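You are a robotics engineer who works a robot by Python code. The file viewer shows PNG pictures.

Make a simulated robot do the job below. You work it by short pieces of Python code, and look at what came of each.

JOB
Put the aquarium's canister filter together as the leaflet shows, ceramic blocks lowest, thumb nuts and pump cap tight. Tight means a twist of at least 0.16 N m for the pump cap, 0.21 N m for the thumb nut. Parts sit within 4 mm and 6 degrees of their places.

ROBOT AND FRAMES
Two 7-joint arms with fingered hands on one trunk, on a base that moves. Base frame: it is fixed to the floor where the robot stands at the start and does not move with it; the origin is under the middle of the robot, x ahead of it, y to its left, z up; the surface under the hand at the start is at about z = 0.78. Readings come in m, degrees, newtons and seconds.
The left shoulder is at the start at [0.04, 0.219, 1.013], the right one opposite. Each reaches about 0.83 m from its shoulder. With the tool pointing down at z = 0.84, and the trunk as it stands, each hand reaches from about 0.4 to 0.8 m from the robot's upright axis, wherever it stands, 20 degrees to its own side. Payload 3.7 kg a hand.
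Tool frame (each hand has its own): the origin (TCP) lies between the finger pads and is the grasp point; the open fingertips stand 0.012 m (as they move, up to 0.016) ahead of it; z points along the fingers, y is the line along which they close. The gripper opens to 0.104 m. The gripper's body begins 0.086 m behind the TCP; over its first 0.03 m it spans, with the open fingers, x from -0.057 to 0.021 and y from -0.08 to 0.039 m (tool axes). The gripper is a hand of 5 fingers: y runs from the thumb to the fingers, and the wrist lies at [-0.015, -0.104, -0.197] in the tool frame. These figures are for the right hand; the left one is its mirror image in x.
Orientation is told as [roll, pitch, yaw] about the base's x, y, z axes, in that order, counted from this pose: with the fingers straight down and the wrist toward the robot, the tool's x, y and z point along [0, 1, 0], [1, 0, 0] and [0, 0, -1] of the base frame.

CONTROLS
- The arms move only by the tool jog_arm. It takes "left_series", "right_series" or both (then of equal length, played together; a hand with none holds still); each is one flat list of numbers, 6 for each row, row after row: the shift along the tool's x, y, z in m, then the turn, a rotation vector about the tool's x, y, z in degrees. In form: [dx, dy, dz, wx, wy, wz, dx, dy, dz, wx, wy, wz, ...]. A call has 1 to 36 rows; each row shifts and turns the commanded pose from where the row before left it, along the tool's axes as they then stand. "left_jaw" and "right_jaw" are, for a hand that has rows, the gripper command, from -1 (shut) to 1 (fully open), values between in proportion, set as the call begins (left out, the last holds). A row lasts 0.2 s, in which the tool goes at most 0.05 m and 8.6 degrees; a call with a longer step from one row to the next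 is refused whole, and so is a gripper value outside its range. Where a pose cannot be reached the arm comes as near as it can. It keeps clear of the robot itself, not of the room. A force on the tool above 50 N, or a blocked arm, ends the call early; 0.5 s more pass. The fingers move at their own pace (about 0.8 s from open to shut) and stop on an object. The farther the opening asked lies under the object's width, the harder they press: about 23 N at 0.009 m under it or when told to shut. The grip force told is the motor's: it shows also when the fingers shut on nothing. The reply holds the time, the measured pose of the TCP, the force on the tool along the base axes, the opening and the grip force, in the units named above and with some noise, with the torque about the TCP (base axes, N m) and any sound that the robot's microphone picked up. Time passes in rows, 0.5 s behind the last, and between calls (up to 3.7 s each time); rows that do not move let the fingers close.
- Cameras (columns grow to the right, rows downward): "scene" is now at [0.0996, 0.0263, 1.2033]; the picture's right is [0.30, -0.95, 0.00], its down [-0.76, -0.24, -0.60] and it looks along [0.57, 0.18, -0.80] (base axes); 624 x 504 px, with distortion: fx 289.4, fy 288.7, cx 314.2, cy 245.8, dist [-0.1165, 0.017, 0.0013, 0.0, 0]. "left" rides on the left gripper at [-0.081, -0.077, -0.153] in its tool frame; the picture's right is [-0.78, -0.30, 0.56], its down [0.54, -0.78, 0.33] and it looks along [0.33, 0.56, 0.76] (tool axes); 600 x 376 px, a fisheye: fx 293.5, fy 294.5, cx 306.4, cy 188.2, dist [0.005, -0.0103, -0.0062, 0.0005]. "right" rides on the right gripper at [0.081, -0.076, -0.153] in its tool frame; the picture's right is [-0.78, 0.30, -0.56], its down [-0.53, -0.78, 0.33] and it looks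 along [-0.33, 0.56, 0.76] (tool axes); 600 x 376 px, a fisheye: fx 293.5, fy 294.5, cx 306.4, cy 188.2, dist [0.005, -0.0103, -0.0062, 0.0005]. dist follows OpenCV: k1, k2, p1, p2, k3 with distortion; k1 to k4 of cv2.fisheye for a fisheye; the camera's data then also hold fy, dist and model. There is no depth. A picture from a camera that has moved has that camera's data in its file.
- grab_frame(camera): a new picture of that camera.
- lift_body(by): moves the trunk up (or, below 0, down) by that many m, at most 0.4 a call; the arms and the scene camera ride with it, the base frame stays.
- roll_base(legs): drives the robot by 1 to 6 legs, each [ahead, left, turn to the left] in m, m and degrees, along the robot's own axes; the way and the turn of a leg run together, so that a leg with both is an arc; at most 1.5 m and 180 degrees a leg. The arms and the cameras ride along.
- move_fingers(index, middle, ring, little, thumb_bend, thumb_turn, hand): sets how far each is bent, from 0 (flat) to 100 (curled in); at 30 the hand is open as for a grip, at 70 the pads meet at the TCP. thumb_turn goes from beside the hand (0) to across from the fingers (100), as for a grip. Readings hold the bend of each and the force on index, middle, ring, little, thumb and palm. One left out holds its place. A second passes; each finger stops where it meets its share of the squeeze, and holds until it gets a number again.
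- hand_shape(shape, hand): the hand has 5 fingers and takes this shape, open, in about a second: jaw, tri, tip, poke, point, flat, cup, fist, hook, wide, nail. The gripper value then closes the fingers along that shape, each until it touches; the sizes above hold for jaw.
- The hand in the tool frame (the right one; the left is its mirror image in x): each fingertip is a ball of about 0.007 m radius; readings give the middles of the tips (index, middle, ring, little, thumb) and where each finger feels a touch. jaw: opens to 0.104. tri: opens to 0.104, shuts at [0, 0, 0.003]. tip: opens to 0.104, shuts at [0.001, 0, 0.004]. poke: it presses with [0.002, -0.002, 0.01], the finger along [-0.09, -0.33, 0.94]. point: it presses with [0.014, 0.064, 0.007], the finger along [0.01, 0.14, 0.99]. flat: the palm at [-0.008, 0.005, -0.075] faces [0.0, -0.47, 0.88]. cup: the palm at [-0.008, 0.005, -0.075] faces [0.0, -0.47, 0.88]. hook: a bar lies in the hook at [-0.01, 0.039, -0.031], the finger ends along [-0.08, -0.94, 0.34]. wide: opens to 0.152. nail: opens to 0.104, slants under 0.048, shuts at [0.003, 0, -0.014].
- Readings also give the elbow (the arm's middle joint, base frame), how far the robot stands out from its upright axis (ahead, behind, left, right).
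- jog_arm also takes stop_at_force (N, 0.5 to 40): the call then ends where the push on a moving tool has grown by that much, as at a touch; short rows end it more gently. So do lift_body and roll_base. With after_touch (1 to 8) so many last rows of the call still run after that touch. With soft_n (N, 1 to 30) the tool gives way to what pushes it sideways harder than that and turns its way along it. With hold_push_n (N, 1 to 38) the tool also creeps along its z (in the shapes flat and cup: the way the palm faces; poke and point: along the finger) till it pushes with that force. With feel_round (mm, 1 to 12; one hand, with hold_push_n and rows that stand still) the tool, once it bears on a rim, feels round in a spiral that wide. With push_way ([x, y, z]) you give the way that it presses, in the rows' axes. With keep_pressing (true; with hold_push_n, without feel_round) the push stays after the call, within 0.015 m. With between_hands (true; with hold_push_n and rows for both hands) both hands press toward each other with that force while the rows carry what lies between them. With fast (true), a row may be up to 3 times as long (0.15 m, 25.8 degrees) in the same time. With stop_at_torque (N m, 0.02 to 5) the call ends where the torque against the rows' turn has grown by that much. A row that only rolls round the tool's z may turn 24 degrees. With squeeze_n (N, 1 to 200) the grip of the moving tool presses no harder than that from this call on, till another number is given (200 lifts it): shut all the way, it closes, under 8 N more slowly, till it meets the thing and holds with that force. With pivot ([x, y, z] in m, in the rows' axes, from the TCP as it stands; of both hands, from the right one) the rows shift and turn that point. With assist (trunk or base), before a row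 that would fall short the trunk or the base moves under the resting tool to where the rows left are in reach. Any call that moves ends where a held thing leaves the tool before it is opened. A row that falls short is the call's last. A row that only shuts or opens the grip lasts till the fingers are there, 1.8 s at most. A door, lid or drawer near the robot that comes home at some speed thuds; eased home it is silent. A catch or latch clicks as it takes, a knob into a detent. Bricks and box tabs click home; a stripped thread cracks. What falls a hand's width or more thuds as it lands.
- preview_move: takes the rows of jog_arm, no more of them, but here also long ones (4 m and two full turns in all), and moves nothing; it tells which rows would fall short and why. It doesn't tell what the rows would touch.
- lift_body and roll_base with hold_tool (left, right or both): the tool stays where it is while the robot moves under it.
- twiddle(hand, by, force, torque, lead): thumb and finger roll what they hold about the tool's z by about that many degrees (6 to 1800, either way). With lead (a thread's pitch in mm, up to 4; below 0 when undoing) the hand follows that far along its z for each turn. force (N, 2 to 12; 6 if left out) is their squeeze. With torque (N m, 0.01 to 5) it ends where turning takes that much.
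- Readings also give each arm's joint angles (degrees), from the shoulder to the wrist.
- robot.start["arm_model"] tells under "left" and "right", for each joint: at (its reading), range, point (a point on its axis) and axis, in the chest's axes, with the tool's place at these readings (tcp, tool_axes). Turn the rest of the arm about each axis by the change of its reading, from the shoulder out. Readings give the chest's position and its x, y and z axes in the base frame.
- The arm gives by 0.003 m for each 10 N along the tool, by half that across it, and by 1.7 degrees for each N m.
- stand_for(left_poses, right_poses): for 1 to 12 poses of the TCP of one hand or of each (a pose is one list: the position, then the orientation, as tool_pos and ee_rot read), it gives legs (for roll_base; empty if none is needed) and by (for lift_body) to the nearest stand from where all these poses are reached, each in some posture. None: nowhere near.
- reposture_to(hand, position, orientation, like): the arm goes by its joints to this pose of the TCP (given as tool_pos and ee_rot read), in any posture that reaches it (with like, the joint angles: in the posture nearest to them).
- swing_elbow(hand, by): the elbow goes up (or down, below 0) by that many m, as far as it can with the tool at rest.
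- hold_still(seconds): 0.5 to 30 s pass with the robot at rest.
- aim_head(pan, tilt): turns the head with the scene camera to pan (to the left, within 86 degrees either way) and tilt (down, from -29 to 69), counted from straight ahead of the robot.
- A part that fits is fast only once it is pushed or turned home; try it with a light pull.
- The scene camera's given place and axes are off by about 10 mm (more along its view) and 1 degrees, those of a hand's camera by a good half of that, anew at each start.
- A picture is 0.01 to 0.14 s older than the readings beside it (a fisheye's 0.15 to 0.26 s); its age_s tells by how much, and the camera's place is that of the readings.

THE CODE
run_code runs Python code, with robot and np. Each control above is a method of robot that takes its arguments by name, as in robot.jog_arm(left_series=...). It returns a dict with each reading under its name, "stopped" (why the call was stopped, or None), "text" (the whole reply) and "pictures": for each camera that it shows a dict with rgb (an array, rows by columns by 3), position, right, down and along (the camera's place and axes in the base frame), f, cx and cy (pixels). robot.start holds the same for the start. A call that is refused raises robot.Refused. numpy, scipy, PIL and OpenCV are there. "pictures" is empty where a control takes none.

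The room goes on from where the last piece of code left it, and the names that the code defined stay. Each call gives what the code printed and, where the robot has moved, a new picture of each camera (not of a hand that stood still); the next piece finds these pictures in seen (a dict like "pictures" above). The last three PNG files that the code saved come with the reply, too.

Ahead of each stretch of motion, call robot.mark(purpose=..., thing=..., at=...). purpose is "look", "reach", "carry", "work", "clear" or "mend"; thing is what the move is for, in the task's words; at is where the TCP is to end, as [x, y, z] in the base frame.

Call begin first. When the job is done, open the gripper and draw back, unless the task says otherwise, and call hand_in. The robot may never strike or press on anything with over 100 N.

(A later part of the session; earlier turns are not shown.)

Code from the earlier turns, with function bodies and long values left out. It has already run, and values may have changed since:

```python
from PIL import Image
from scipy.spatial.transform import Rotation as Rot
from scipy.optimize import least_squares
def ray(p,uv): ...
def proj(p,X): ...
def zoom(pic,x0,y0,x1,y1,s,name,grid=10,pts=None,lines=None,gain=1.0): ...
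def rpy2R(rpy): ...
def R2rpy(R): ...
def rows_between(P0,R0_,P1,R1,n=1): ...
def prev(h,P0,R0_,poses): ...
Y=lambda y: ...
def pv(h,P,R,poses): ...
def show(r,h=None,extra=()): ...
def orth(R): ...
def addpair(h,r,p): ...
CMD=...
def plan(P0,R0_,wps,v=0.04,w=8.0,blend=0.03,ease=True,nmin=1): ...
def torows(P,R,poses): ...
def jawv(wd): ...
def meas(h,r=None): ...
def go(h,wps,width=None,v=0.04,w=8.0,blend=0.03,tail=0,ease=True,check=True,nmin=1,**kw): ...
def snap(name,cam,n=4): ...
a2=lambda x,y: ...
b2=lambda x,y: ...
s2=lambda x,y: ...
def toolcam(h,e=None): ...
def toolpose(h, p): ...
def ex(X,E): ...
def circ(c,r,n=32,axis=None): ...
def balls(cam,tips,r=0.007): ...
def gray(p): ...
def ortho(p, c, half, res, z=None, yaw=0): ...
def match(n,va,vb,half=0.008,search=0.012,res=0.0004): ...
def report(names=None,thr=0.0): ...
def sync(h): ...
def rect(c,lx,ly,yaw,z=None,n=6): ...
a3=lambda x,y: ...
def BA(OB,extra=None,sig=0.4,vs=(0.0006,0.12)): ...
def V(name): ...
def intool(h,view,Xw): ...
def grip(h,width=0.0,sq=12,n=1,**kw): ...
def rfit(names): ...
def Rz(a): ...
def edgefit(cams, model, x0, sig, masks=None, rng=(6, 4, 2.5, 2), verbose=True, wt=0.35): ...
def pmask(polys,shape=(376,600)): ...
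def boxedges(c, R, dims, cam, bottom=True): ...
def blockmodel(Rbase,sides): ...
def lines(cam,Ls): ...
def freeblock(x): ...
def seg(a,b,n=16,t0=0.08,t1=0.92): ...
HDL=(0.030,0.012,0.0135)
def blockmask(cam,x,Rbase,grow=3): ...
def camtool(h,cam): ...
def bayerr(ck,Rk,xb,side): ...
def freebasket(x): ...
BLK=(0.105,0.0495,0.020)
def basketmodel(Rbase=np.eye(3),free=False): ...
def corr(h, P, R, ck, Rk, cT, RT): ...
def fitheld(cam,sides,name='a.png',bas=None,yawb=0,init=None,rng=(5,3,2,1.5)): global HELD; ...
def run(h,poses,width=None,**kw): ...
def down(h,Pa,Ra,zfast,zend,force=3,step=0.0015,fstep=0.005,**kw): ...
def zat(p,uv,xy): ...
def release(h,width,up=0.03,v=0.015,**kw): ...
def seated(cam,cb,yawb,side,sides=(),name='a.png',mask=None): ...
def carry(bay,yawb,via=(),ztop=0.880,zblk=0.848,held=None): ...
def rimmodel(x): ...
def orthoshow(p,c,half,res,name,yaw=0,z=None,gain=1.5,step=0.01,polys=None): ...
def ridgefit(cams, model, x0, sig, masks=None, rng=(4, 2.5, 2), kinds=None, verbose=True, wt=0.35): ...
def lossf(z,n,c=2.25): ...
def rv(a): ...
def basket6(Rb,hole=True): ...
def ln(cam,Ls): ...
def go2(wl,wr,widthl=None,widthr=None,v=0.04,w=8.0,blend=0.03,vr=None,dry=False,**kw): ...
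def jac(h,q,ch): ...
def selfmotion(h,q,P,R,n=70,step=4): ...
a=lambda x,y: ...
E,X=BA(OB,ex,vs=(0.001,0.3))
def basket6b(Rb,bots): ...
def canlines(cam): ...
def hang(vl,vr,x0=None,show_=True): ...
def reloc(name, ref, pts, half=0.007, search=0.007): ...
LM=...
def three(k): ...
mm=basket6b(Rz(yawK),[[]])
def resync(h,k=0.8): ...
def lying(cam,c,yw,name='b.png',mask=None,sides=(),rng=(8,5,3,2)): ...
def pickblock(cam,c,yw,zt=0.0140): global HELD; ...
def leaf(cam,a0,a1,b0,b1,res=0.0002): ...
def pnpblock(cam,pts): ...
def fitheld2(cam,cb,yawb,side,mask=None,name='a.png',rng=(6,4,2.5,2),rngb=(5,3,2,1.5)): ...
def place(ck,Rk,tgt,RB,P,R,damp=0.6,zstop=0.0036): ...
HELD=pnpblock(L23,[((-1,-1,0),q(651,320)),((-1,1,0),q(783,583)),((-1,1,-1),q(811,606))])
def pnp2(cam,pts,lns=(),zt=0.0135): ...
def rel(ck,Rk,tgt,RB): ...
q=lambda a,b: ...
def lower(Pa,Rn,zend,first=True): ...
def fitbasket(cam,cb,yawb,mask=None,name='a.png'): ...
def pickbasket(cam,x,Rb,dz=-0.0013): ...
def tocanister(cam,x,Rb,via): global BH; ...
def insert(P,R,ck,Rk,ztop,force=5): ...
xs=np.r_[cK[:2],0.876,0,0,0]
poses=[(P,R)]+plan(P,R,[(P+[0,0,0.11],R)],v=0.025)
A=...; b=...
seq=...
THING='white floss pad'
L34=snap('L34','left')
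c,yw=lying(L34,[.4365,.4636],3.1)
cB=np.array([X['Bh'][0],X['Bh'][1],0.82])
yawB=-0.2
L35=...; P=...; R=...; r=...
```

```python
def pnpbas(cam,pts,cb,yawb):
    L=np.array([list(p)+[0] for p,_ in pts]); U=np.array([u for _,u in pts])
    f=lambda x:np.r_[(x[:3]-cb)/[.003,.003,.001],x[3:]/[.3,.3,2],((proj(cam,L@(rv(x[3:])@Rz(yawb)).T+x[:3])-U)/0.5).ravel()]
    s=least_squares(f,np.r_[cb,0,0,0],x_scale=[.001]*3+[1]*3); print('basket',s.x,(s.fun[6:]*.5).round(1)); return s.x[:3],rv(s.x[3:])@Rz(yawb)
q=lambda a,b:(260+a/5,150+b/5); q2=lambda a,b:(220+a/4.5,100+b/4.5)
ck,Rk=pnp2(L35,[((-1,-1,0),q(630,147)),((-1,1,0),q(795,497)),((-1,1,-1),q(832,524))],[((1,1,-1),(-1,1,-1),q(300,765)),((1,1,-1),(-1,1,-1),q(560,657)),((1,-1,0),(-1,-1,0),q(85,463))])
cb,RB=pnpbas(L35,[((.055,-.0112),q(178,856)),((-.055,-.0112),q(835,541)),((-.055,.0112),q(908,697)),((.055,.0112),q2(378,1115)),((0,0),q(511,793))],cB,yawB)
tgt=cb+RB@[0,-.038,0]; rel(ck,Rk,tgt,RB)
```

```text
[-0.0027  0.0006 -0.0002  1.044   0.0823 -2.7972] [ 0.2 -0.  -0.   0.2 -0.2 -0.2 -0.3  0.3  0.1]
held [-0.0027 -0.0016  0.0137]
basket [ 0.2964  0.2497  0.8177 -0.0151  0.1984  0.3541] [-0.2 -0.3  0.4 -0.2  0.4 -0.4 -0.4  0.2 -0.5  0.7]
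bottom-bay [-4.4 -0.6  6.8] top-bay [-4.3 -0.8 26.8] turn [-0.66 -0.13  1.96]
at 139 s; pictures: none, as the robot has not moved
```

```python
Pc,Rc=CMD['left']; Rn=rv([-0.3,0,1.9])@Rc; Pa=Pc+[0.0034,0.0005,-0.002]
r=go('left',[(Pa,Rn)],v=0.004,w=2,nmin=2,ease=False)
L36=snap('L36','left'); zoom(L36,260,150,460,360,5,'b.png',20,gain=1.8);
```

```text
t=139.5 | stopped=None | tool_pos=[0.2985, 0.2129, 0.8577] | ee_rot=[-0.2, -0.3, -87.2] | force=[0.2, -0.5, 0.4] | wrist_torque=[-0.01, -0.02, 0.0] | gripper_width=0.006 | grasp_force=12.0 | finger forces=[6.7, 5.8, 0.0, 0.0, 12.5, 0.0] | joint angles=[75.8, 76.1, -105.4, 124.9, -79.1, 40.8, 127.0] | elbow=[0.1326, 0.5229, 1.1702]
   NEW {'left_touch': [[-0.0088, 0.0045, 0.0046], [0.0078, 0.0045, 0.0042], None, None, [0.0007, -0.0081, 0.0031]], "left joints allow a turn about the tool's z of": [230.0, -20.0]}
   meas-cmd mm [-0.2  0.2 -1. ] deg [-0.01  0.19  0.1 ] rows 2
at 140 s; pictures: scene, left, b.png
```

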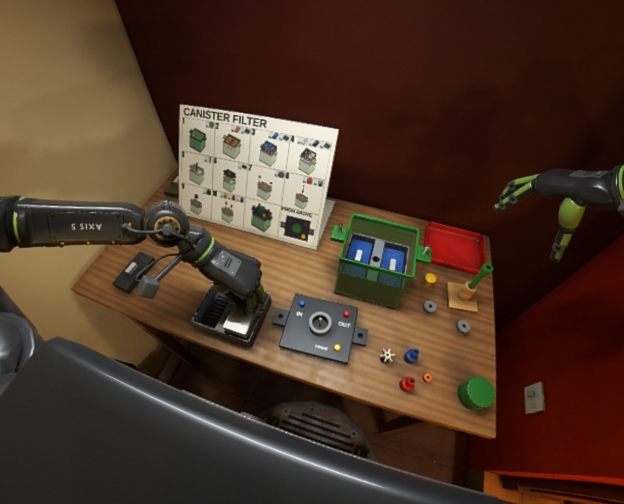

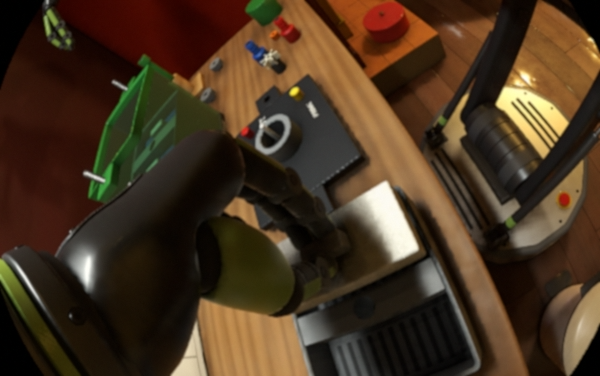

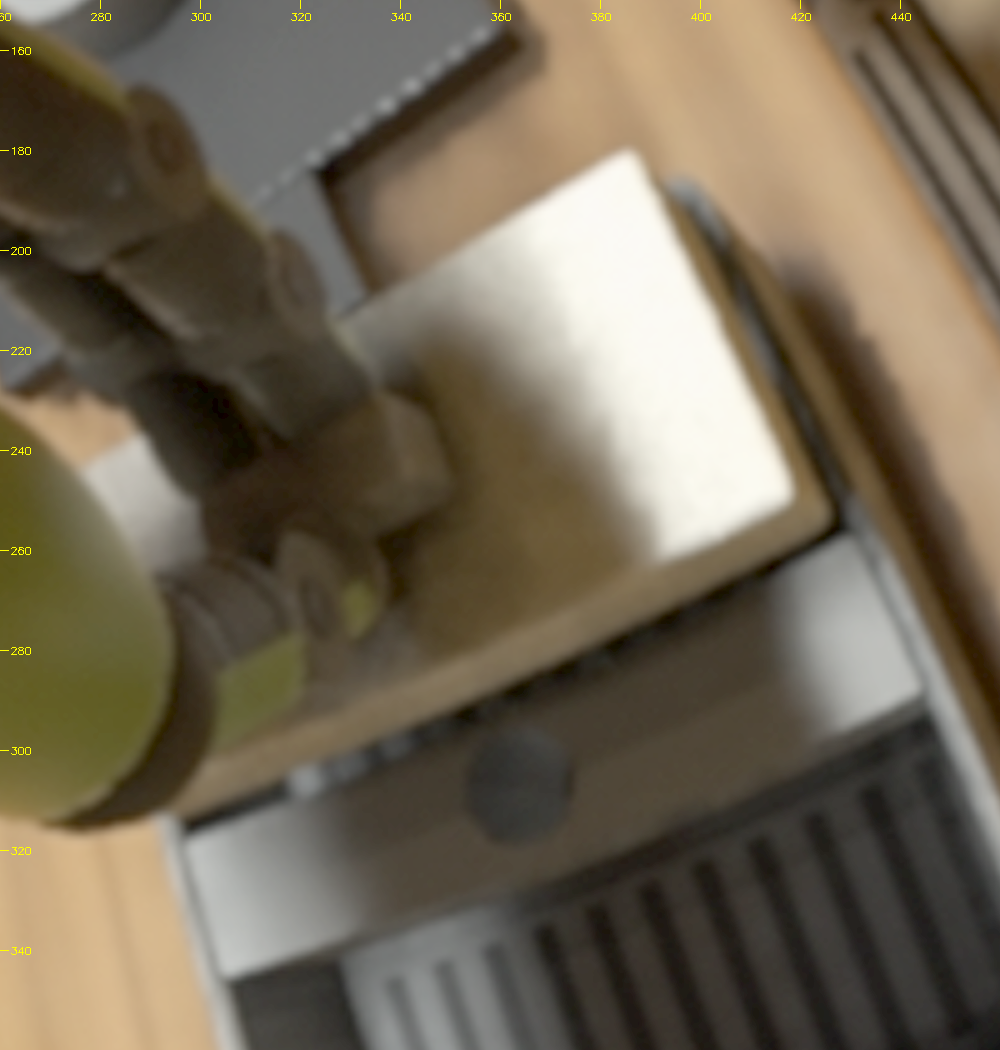

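```python
print(CMD['left'][0], R2rpy(CMD['left'][1]))
```

```text
[0.2987 0.2127 0.8587] [ -0.0092  -0.2998 -87.3   ]
at 140 s; pictures: none, as the robot has not moved
```

```python
robot.mark(purpose='carry',thing='white pad',at=[0.299,0.213,0.8235])
Pc,Rc=CMD['left']; r=lower(Pc+[0.0005,0,0],Rc,0.8235)
cam=snap('L37','left'); zoom(cam,220,100,500,376,4,'a.png',20,gain=1.4)
```

```text
t=141.6 | stopped=stopped in row 8 (left hand): the force on the tool changed by as much as was asked; the commanded pose now lies on the row's line, as far along as the tool got | tool_pos=[0.2989, 0.2123, 0.8504] | ee_rot=[-0.2, -0.2, -87.2] | force=[0.5, -0.4, 0.9] | wrist_torque=[0.02, 0.01, 0.0] | gripper_width=0.006 | grasp_force=11.9 | finger forces=[7.0, 5.3, 0.0, 0.1, 12.5, 0.0] | joint angles=[74.7, 75.7, -105.6, 124.0, -79.3, 40.0, 126.0] | elbow=[0.1316, 0.5212, 1.1662]
   NEW {'left_touch': [[-0.0091, 0.0061, 0.004], [0.0078, 0.0045, 0.0036], None, None, [-0.001, -0.0067, 0.004]], "left joints allow a turn about the tool's z of": [230.0, -20.0], 'stopped in row 8 (left hand)': "the force on the tool changed by as much as was asked; the commanded pose now lies on the row's line, as far along as the tool got"}
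   meas-end mm [-0.3 -0.4 26.9] deg [0.09 0.2  0.1 ] rows 12
at 142 s; pictures: scene, left, a.png
```

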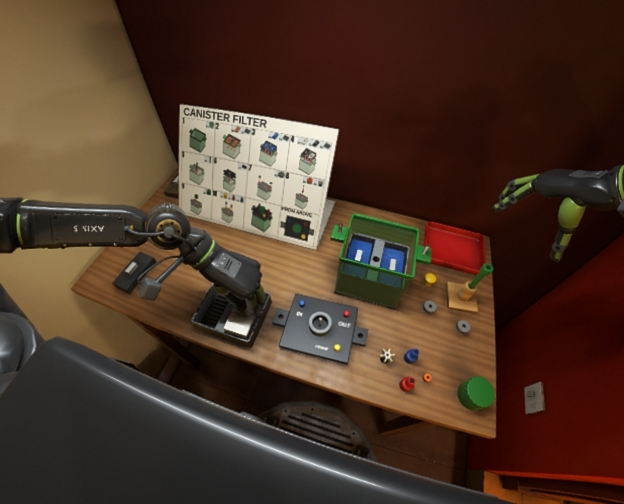

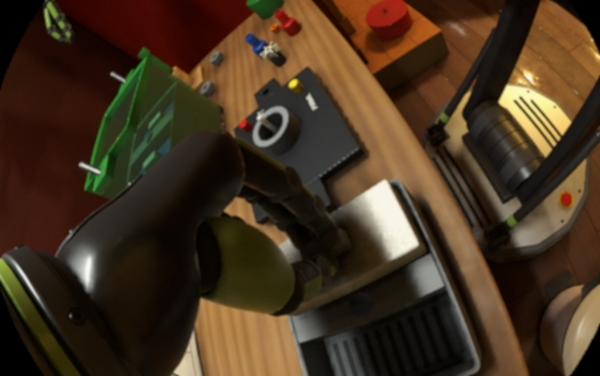

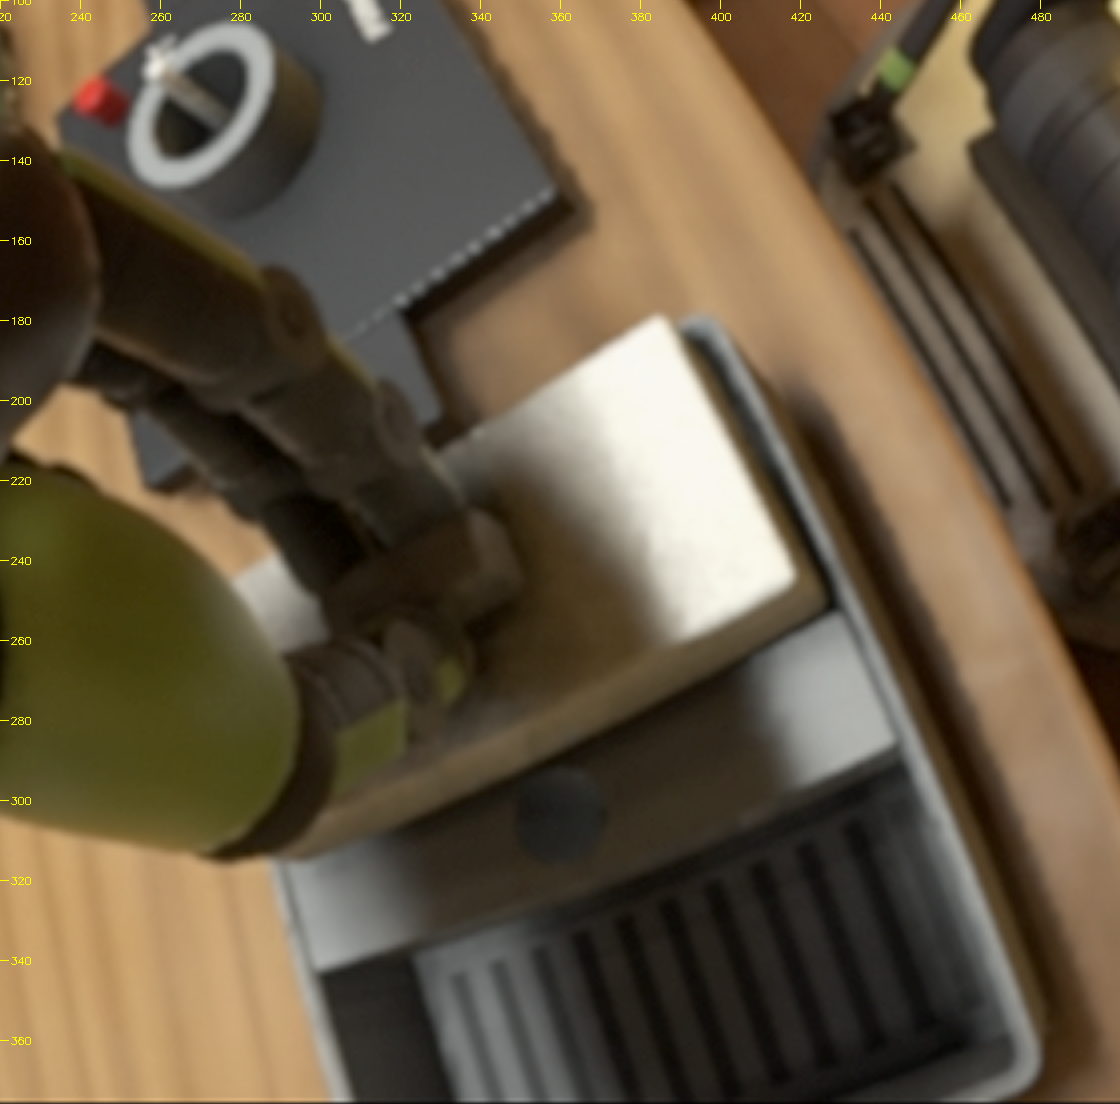

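```python
a=zoom(V('L36'),250,160,480,376,4,None,20,gain=1.5); b=zoom(V('L37'),250,160,480,376,4,None,20,gain=1.5)
Image.fromarray(np.hstack([a,b])).save('a.png')
S=snap('S37','scene',8); zoom(S,180,260,290,360,9,'b.png',10,gain=1.6)
Rr=snap('R37','right'); Image.fromarray(Rr['rgb']).save('c.png'); print(proj(Rr,[0.2954,0.2135,0.82]))
print(HELD, camtool('left',V('L37')), BLK)
```

```text
[63.3044 29.2237]
(array([-0.0027, -0.0016,  0.0137]), array([[ 0.9988,  0.0488,  0.001 ],
       [ 0.0488, -0.9986,  0.0182],
       [ 0.0019, -0.0182, -0.9998]])) (array([0.2998, 0.213 , 0.8506]), array([[ 0.9988,  0.0492, -0.0042],
       [ 0.0492, -0.9988, -0.004 ],
       [-0.0044,  0.0038, -1.    ]])) (0.105, 0.0495, 0.02)
at 142 s; pictures: a.png, b.png, c.png
```

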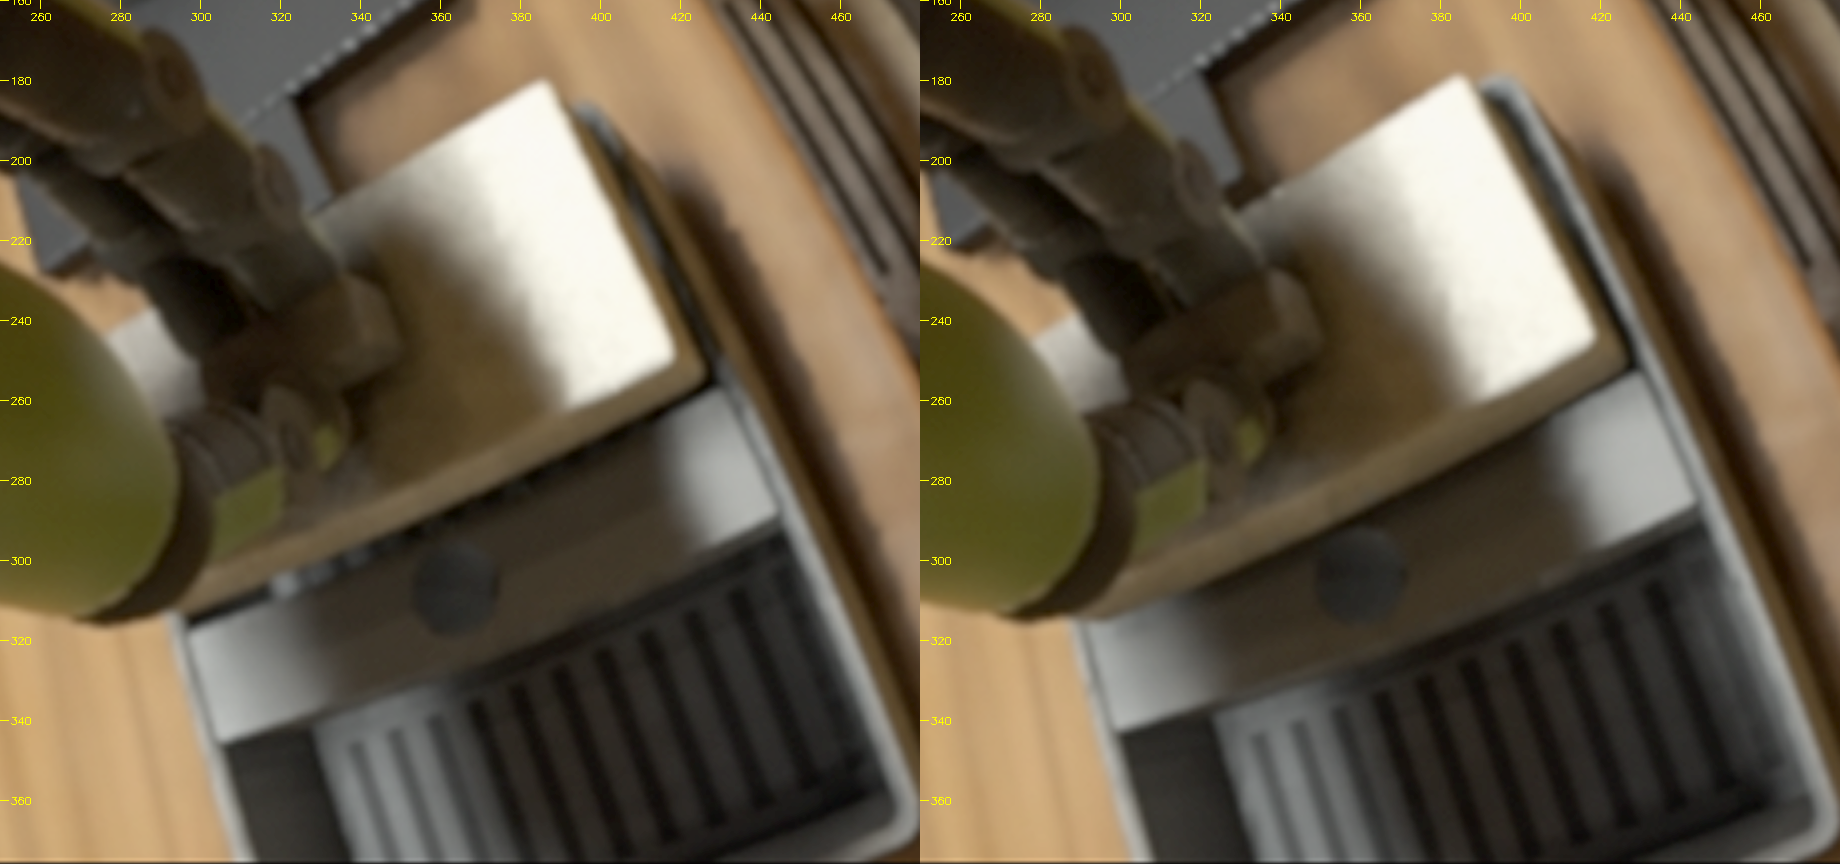

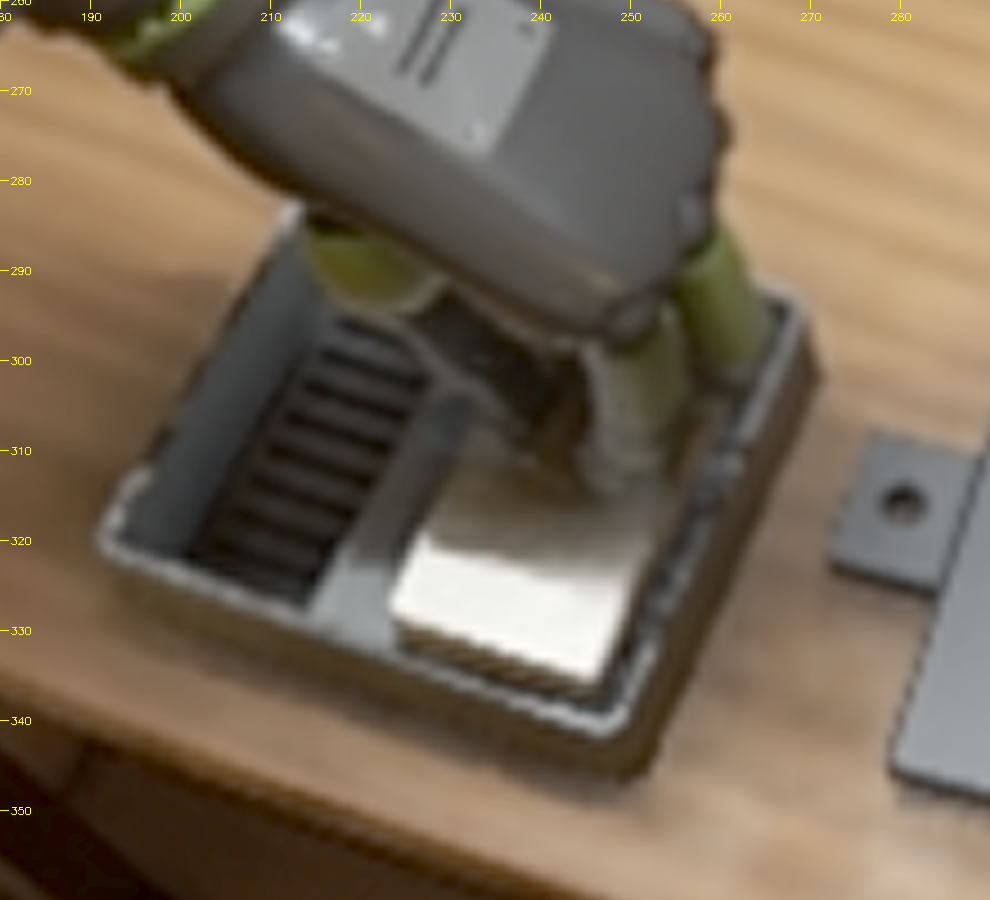

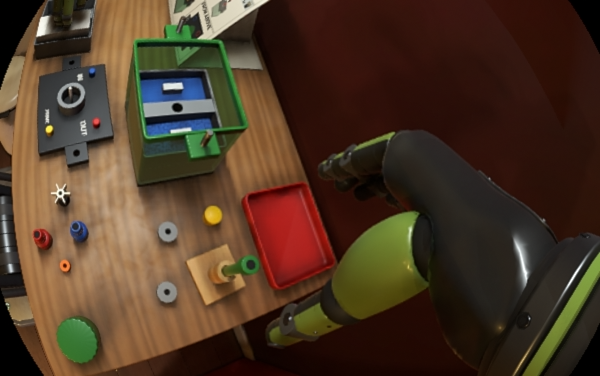

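```python
zoom(V('R37'),25,0,110,65,12,'c.png',10,gain=1.8)
zoom(V('L37'),370,165,460,300,8,'a.png',10,gain=1.7)
zoom(V('L37'),265,225,345,360,8,'b.png',10,gain=1.7)
```

```text
at 142 s; pictures: c.png, a.png, b.png
```

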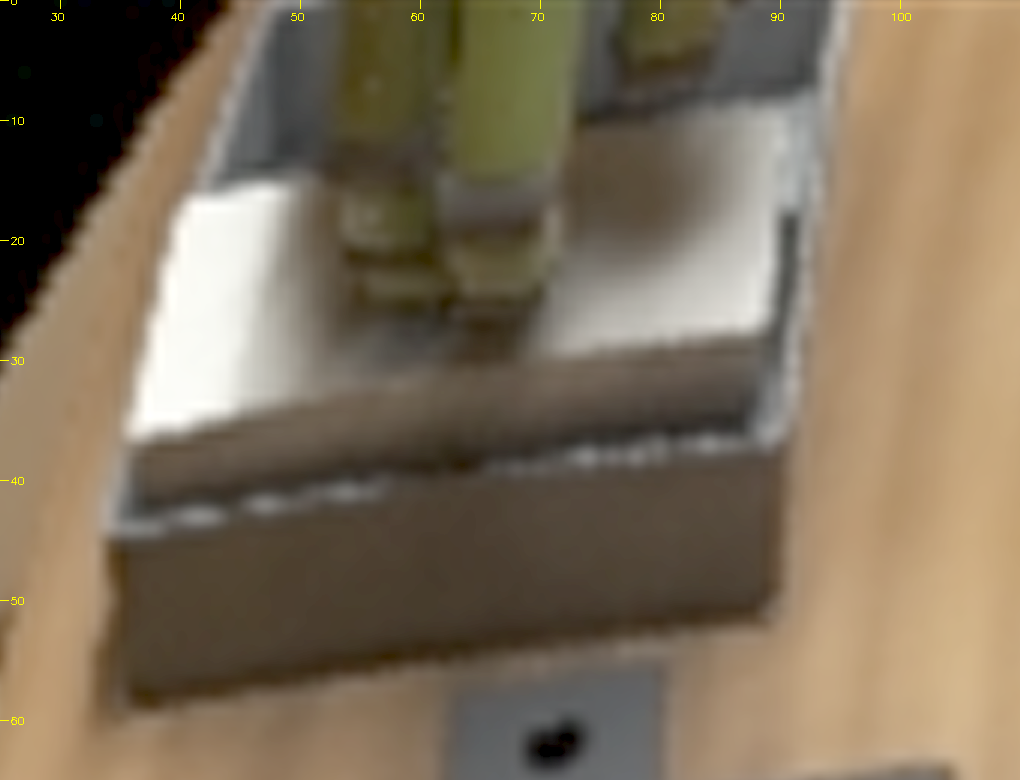

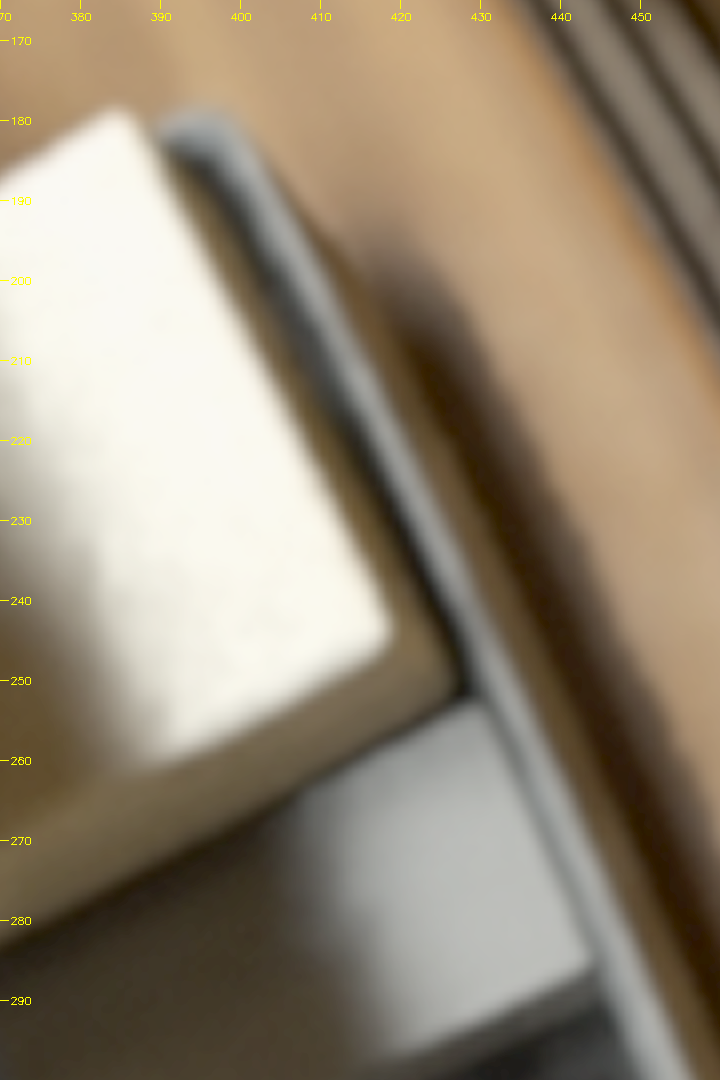

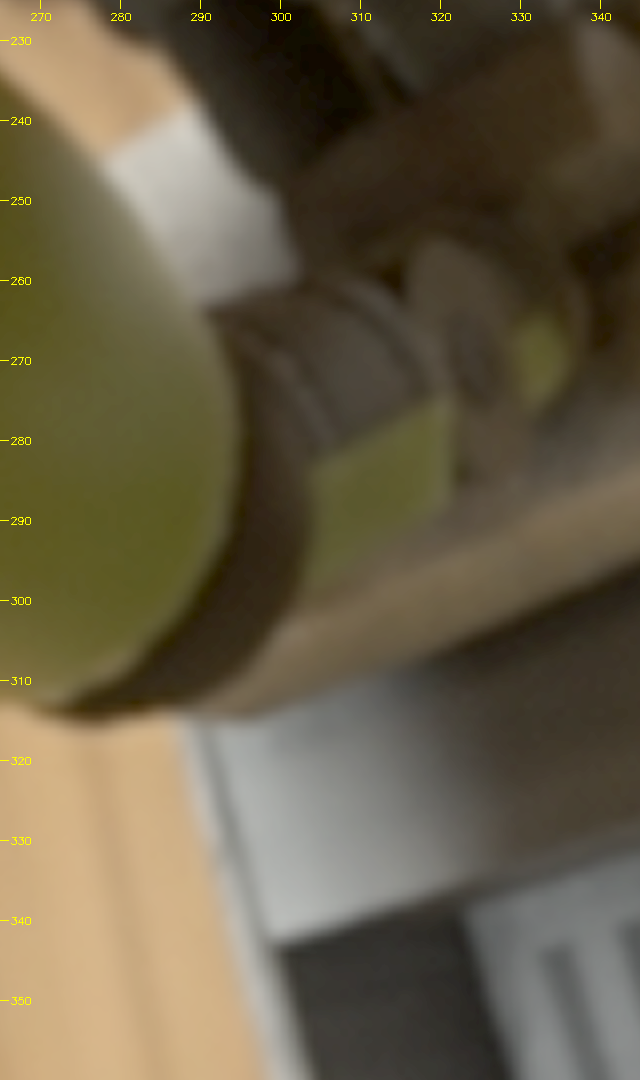

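```python
cam=V('L37')
ck,Rk=pnp2(cam,[((-1,-1,0),(384.6,177.5)),((-1,1,0),(419.5,244.8)),((-1,1,-1),(427.8,251.3))],
  lns=[((-1,1,-1),(1,1,-1),(370,283.3)),((-1,1,-1),(1,1,-1),(344,294.7)),((-1,1,-1),(1,1,-1),(305,312)),((-1,-1,0),(1,-1,0),(283,241.5)),((-1,-1,0),(1,-1,0),(370,188)),((-1,1,0),(1,1,0),(390,260.3)),((-1,1,0),(1,1,0),(340,283.5))])
print(ck,Rot.from_matrix(Rk).as_rotvec(degrees=True))
cb,RB=pnpbas(cam,[((-0.0555,-0.0112),(430.2,252)),((-0.0555,0.0112),(444.5,285.8)),((0.0555,0.0112),(299,343.2)),((-0.058,-0.068),(397.8,177.5))],cB,0)
tgt=cb+RB@[0,-0.038,0]; rel(ck,Rk,tgt,RB)
m=blockmodel(Rk,[('x',-1),('y',1)]); bm=basket6(RB)
zoom(cam,250,160,480,376,5,'a.png',20,gain=1.5,lines=lines(cam,m(np.r_[ck,0,0,0]))+ln(cam,bm(np.r_[cb,0,0,0])))
for sx in(-1,1):
  for sy in(-1,1): print(sx,sy,(RB.T@(ck+Rk@[sx*.0525,sy*.02475,-.02]-cb)*1000).round(1))
```

```text
[-0.0035  0.      0.0001  4.9936  0.2472 -0.9374] [ 0.9  0.  -0.5 -0.6 -0.5  0.3 -1.1 -0.1 -0.1 -0.1 -0.4 -0.   2.1]
held [-0.0034 -0.0012  0.0134]
[0.2962 0.2139 0.8372] [4.7601 0.6123 1.871 ]
basket [0.2968 0.2511 0.8183 0.0409 0.1534 0.2557] [ 0.2  0.5  0.3 -0.4 -0.5  0.2 -0.1 -0.3]
bottom-bay [-1.   2.5 -1. ] top-bay [-0.7  0.9 19. ] turn [-4.72 -0.47 -1.61]
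-1 -1 [-52.8 -61.6  -2.7]
-1 1 [-54.1 -12.3   1.4]
1 -1 [ 52.2 -58.6  -3.4]
1 1 [50.8 -9.3  0.7]
at 142 s; pictures: a.png
```

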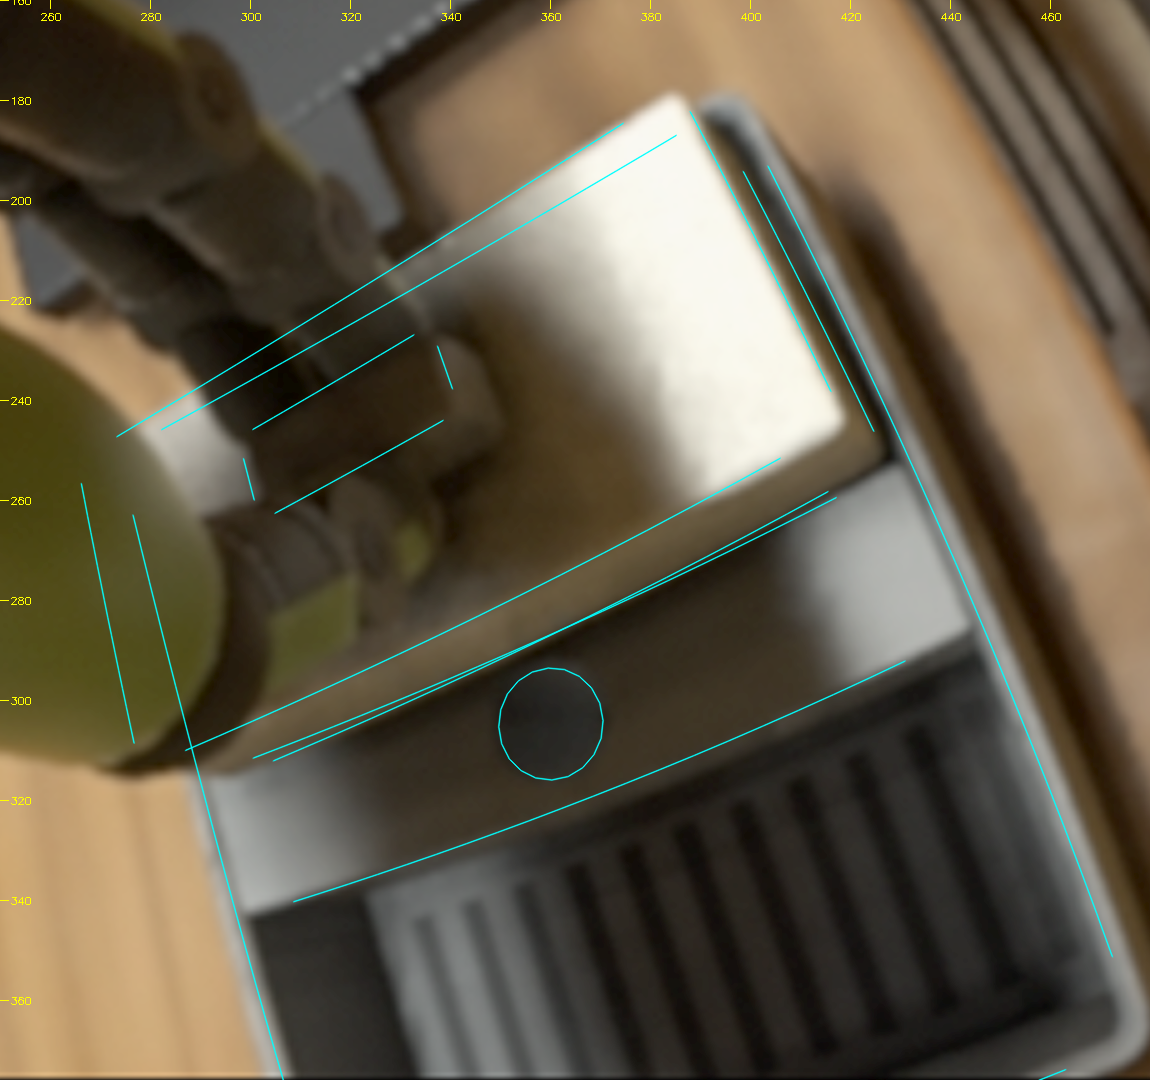

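```python
robot.mark(purpose='mend',thing='white pad',at=[0.2995,0.2105,0.8235])
Pc,Rc=CMD['left']; print(Pc)
Pa=Pc+[0.0004,-0.0022,0.0008]; Rn=Rz(-1.9)@Rc
r=lower(Pa,Rn,0.8235)
cam=snap('L38','left'); zoom(cam,250,140,500,376,4,'a.png',20,gain=1.4)
```

```text
[0.2992 0.2127 0.8514]
t=144.3 | stopped=None | tool_pos=[0.2999, 0.212, 0.8235] | ee_rot=[-0.2, -0.3, -89.2] | force=[0.2, -1.3, -0.1] | wrist_torque=[-0.01, 0.02, 0.02] | gripper_width=0.006 | grasp_force=12.0 | finger forces=[6.8, 5.1, 0.0, 0.1, 12.0, 0.1] | joint angles=[71.2, 72.7, -106.4, 120.2, -79.0, 37.6, 121.7] | elbow=[0.1442, 0.5131, 1.1577]
   NEW {'left_touch': [[-0.0088, 0.0049, 0.0039], [0.0082, 0.0054, 0.0035], None, None, [-0.0008, -0.0068, 0.0033]], "left joints allow a turn about the tool's z of": [250.0, -20.0]}
   meas-end mm [0.3 1.5 0. ] deg [-0.    0.19 -0.  ] rows 12
at 144 s; pictures: scene, left, a.png
```

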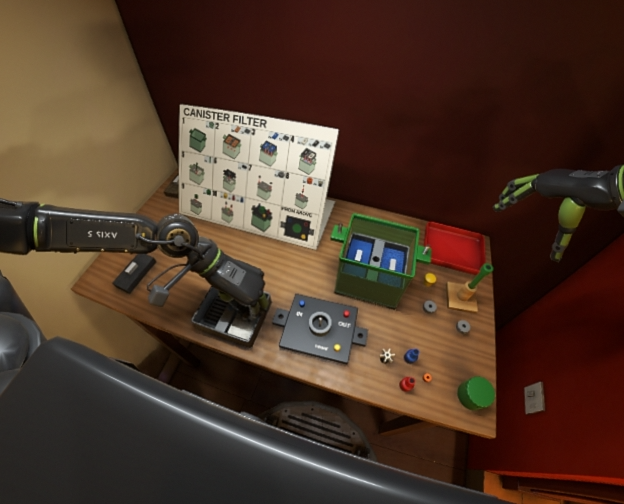

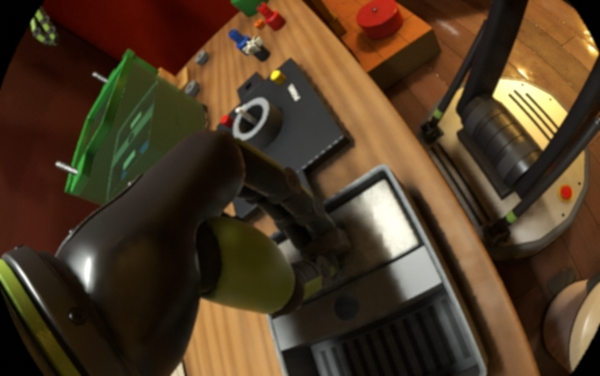

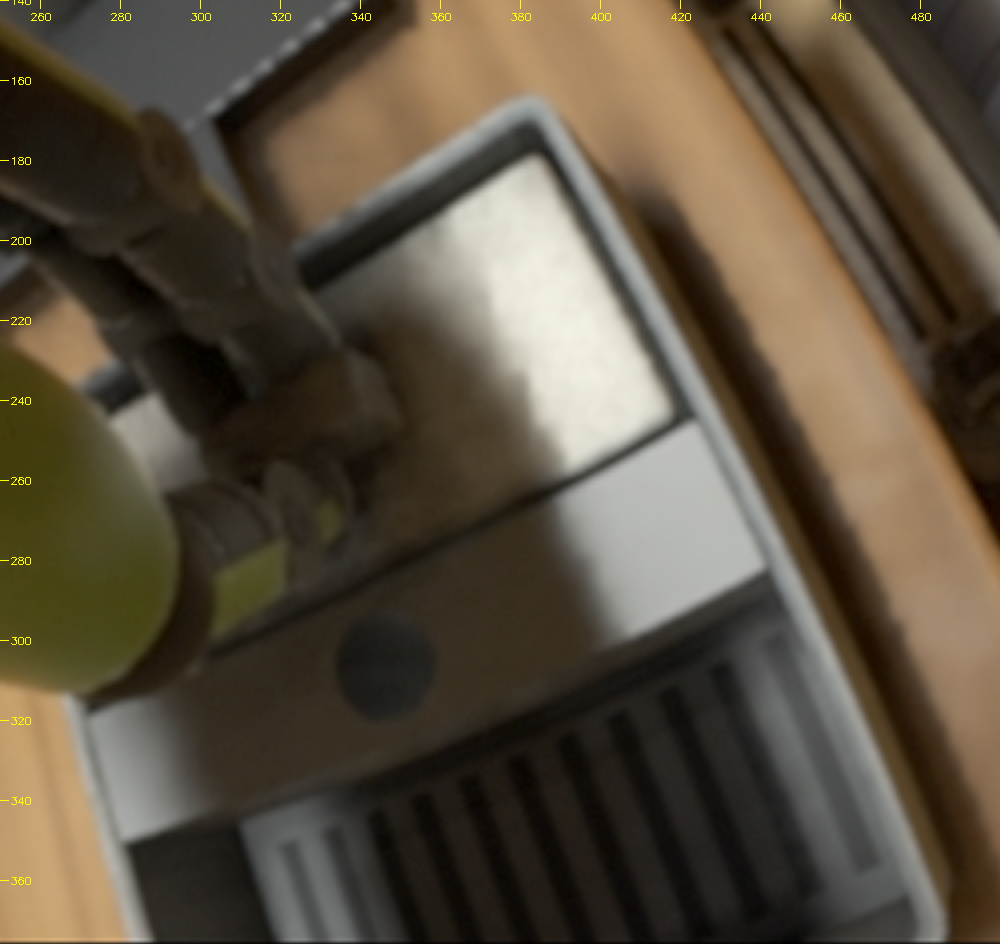

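```python
print(HDL)
robot.mark(purpose='clear',thing='white pad',at=[0.2995,0.2105,0.852])
r=release('left',0.0125,0.028)
cKp=np.array([0.310,0.5425,0.801]); RK=rv([4,0,0])@Y(-94)
print(R2rpy(RK), RK[:,2])
robot.mark(purpose='reach',thing='black pad',at=[0.310,0.5425,0.815])
Pc,Rc=CMD['left']
r=go('left',[(Pc+[0,0.01,0.02],Rc),(np.array([0.308,0.50,0.865]),RK),(np.array([0.310,0.5405,0.836]),RK)],width=0.026,v=0.036,blend=0.03)
print({k:v for k,v in r.items() if 'stands' in k or 'out' in k})
cam=snap('L39','left'); ck,yk=lying(cam,cKp,-4.7)
```

```text
(0.03, 0.012, 0.0135)
t=146.1 | stopped=None | tool_pos=[0.3003, 0.2122, 0.8503] | ee_rot=[-0.2, -0.3, -89.2] | force=[-0.1, -0.6, 0.6] | wrist_torque=[0.01, 0.02, 0.0] | gripper_width=0.012 | grasp_force=0.0 | finger forces=[0.0, 0.0, 0.1, 0.0, 0.0, 0.1] | joint angles=[73.9, 74.9, -104.3, 123.3, -78.2, 41.2, 124.0] | elbow=[0.1356, 0.5188, 1.167]
   NEW {"left joints allow a turn about the tool's z of": [230.0, -20.0]}
   meas-end mm [ 0.7  1.7 -1.2] deg [-0.    0.19 -0.  ] rows 5
[ -0.2795   3.9902 -94.0097] [ 0.      0.0698 -0.9976]
t=149.5 | stopped=None | tool_pos=[0.3096, 0.543, 0.8361] | ee_rot=[-0.3, 4.0, -93.8] | force=[0.6, -0.3, 0.7] | wrist_torque=[0.03, 0.02, -0.01] | gripper_width=0.0253 | grasp_force=0.0 | finger forces=[0.0, 0.0, 0.0, 0.0, 0.0, 0.0] | joint angles=[67.4, 84.1, -96.8, 68.5, -49.6, 77.6, 57.5] | elbow=[0.0872, 0.5344, 1.1758]
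   NEW {"left joints allow a turn about the tool's z of": [260.0, -80.0]}
   meas-cmd mm [-0.4  2.5  0.1] deg [0.01 0.02 0.21] rows 12
{"left joints allow a turn about the tool's z of": [260.0, -80.0], 'stands out': [0.561, 0.319, 0.692, 0.569]}
fit [ 0.3093  0.5411  0.8014  2.2536 -0.561   0.7335] n 77 med 0.21 sd [0.0001 0.0002 0.0005 0.2904 0.7238 0.2868]
in tool [0.0014 0.0028 0.0356] yaw -3.9665333123303714 hand [ -0.3142   3.9404 -93.7778]
at 150 s; pictures: scene, left, b.png
```

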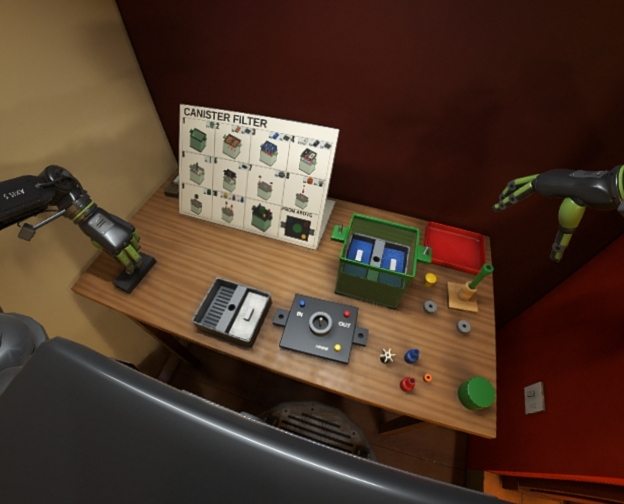

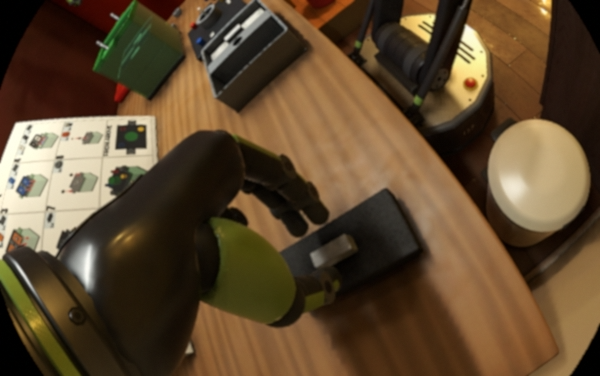

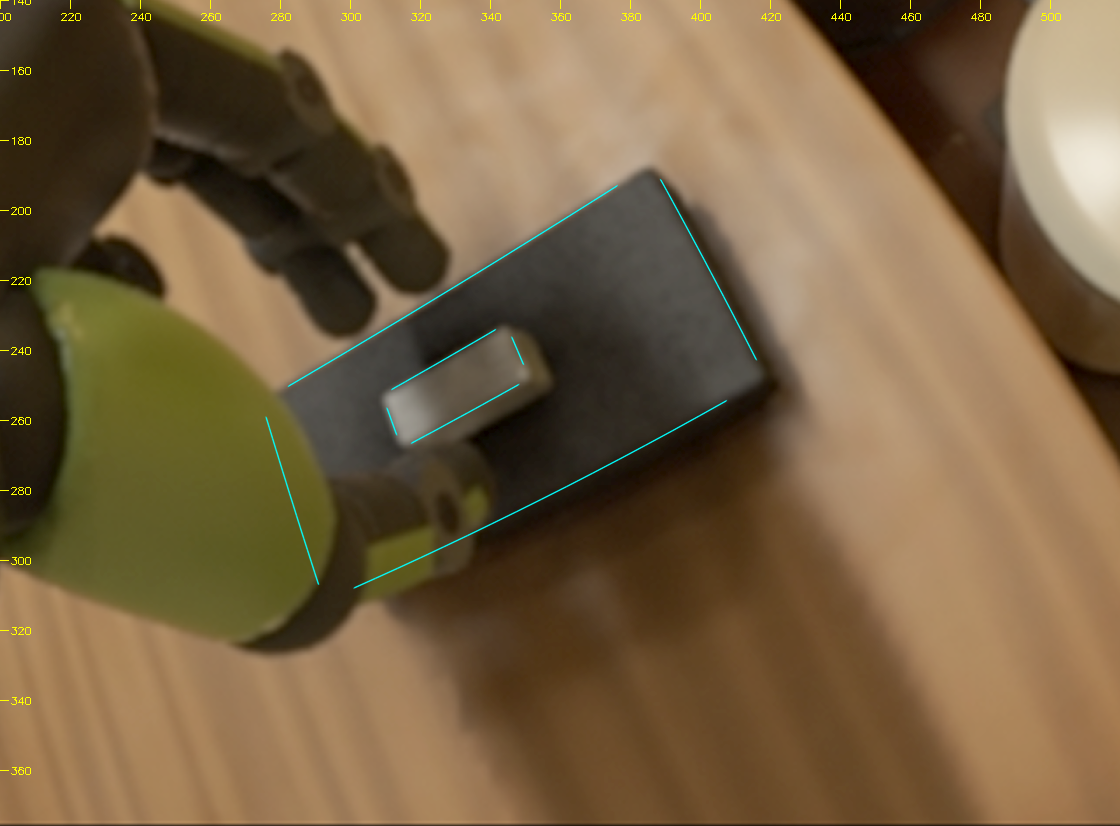

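```python
P,R=camtool('left',cam); c=np.array([0.3093,0.5415,0.8012]); yw=-4.3
RT=rv([2.5,0,0])@Y(yw-90+1.0); PT=c-RT@[0,-0.0012,0.0142]
Pc,Rc=CMD['left']; Pn=Pc+(PT-P); Rn=RT@R.T@Rc
r=go('left',[(Pn+[0,0,0.010],Rn),(Pn,Rn)],v=0.009,blend=0.004); print(r['stands out'])
if r['left_force'][2]>3 or max(r['left_finger forces'])>1: print('touch!')
else:
    r=grip('left',0,12); HELD=(np.array([0,-0.002,0.0132]),RT.T@Rz(yw))
cam=snap('L40','left'); zoom(cam,250,140,500,376,4,'a.png',20,gain=1.8)
```

```text
t=150.6 | stopped=None | tool_pos=[0.3115, 0.5392, 0.8135] | ee_rot=[-0.4, 2.3, -93.7] | force=[0.5, -0.1, 1.2] | wrist_torque=[-0.05, 0.01, -0.02] | gripper_width=0.0248 | grasp_force=0.1 | finger forces=[1.1, 0.1, 0.0, 0.1, 0.0, 0.1] | joint angles=[64.2, 81.0, -97.6, 64.4, -45.9, 76.5, 54.0] | elbow=[0.0989, 0.5278, 1.1657]
   NEW {'left_touch': [[-0.007, 0.0202, 0.0124], None, None, None, None], "left joints allow a turn about the tool's z of": [260.0, -80.0]}
   meas-cmd mm [ 0.4  0.6 -0.7] deg [-0.23  0.31 -0.15] rows 4
[0.561, 0.319, 0.695, 0.569]
touch!
at 151 s; pictures: scene, left, a.png
```

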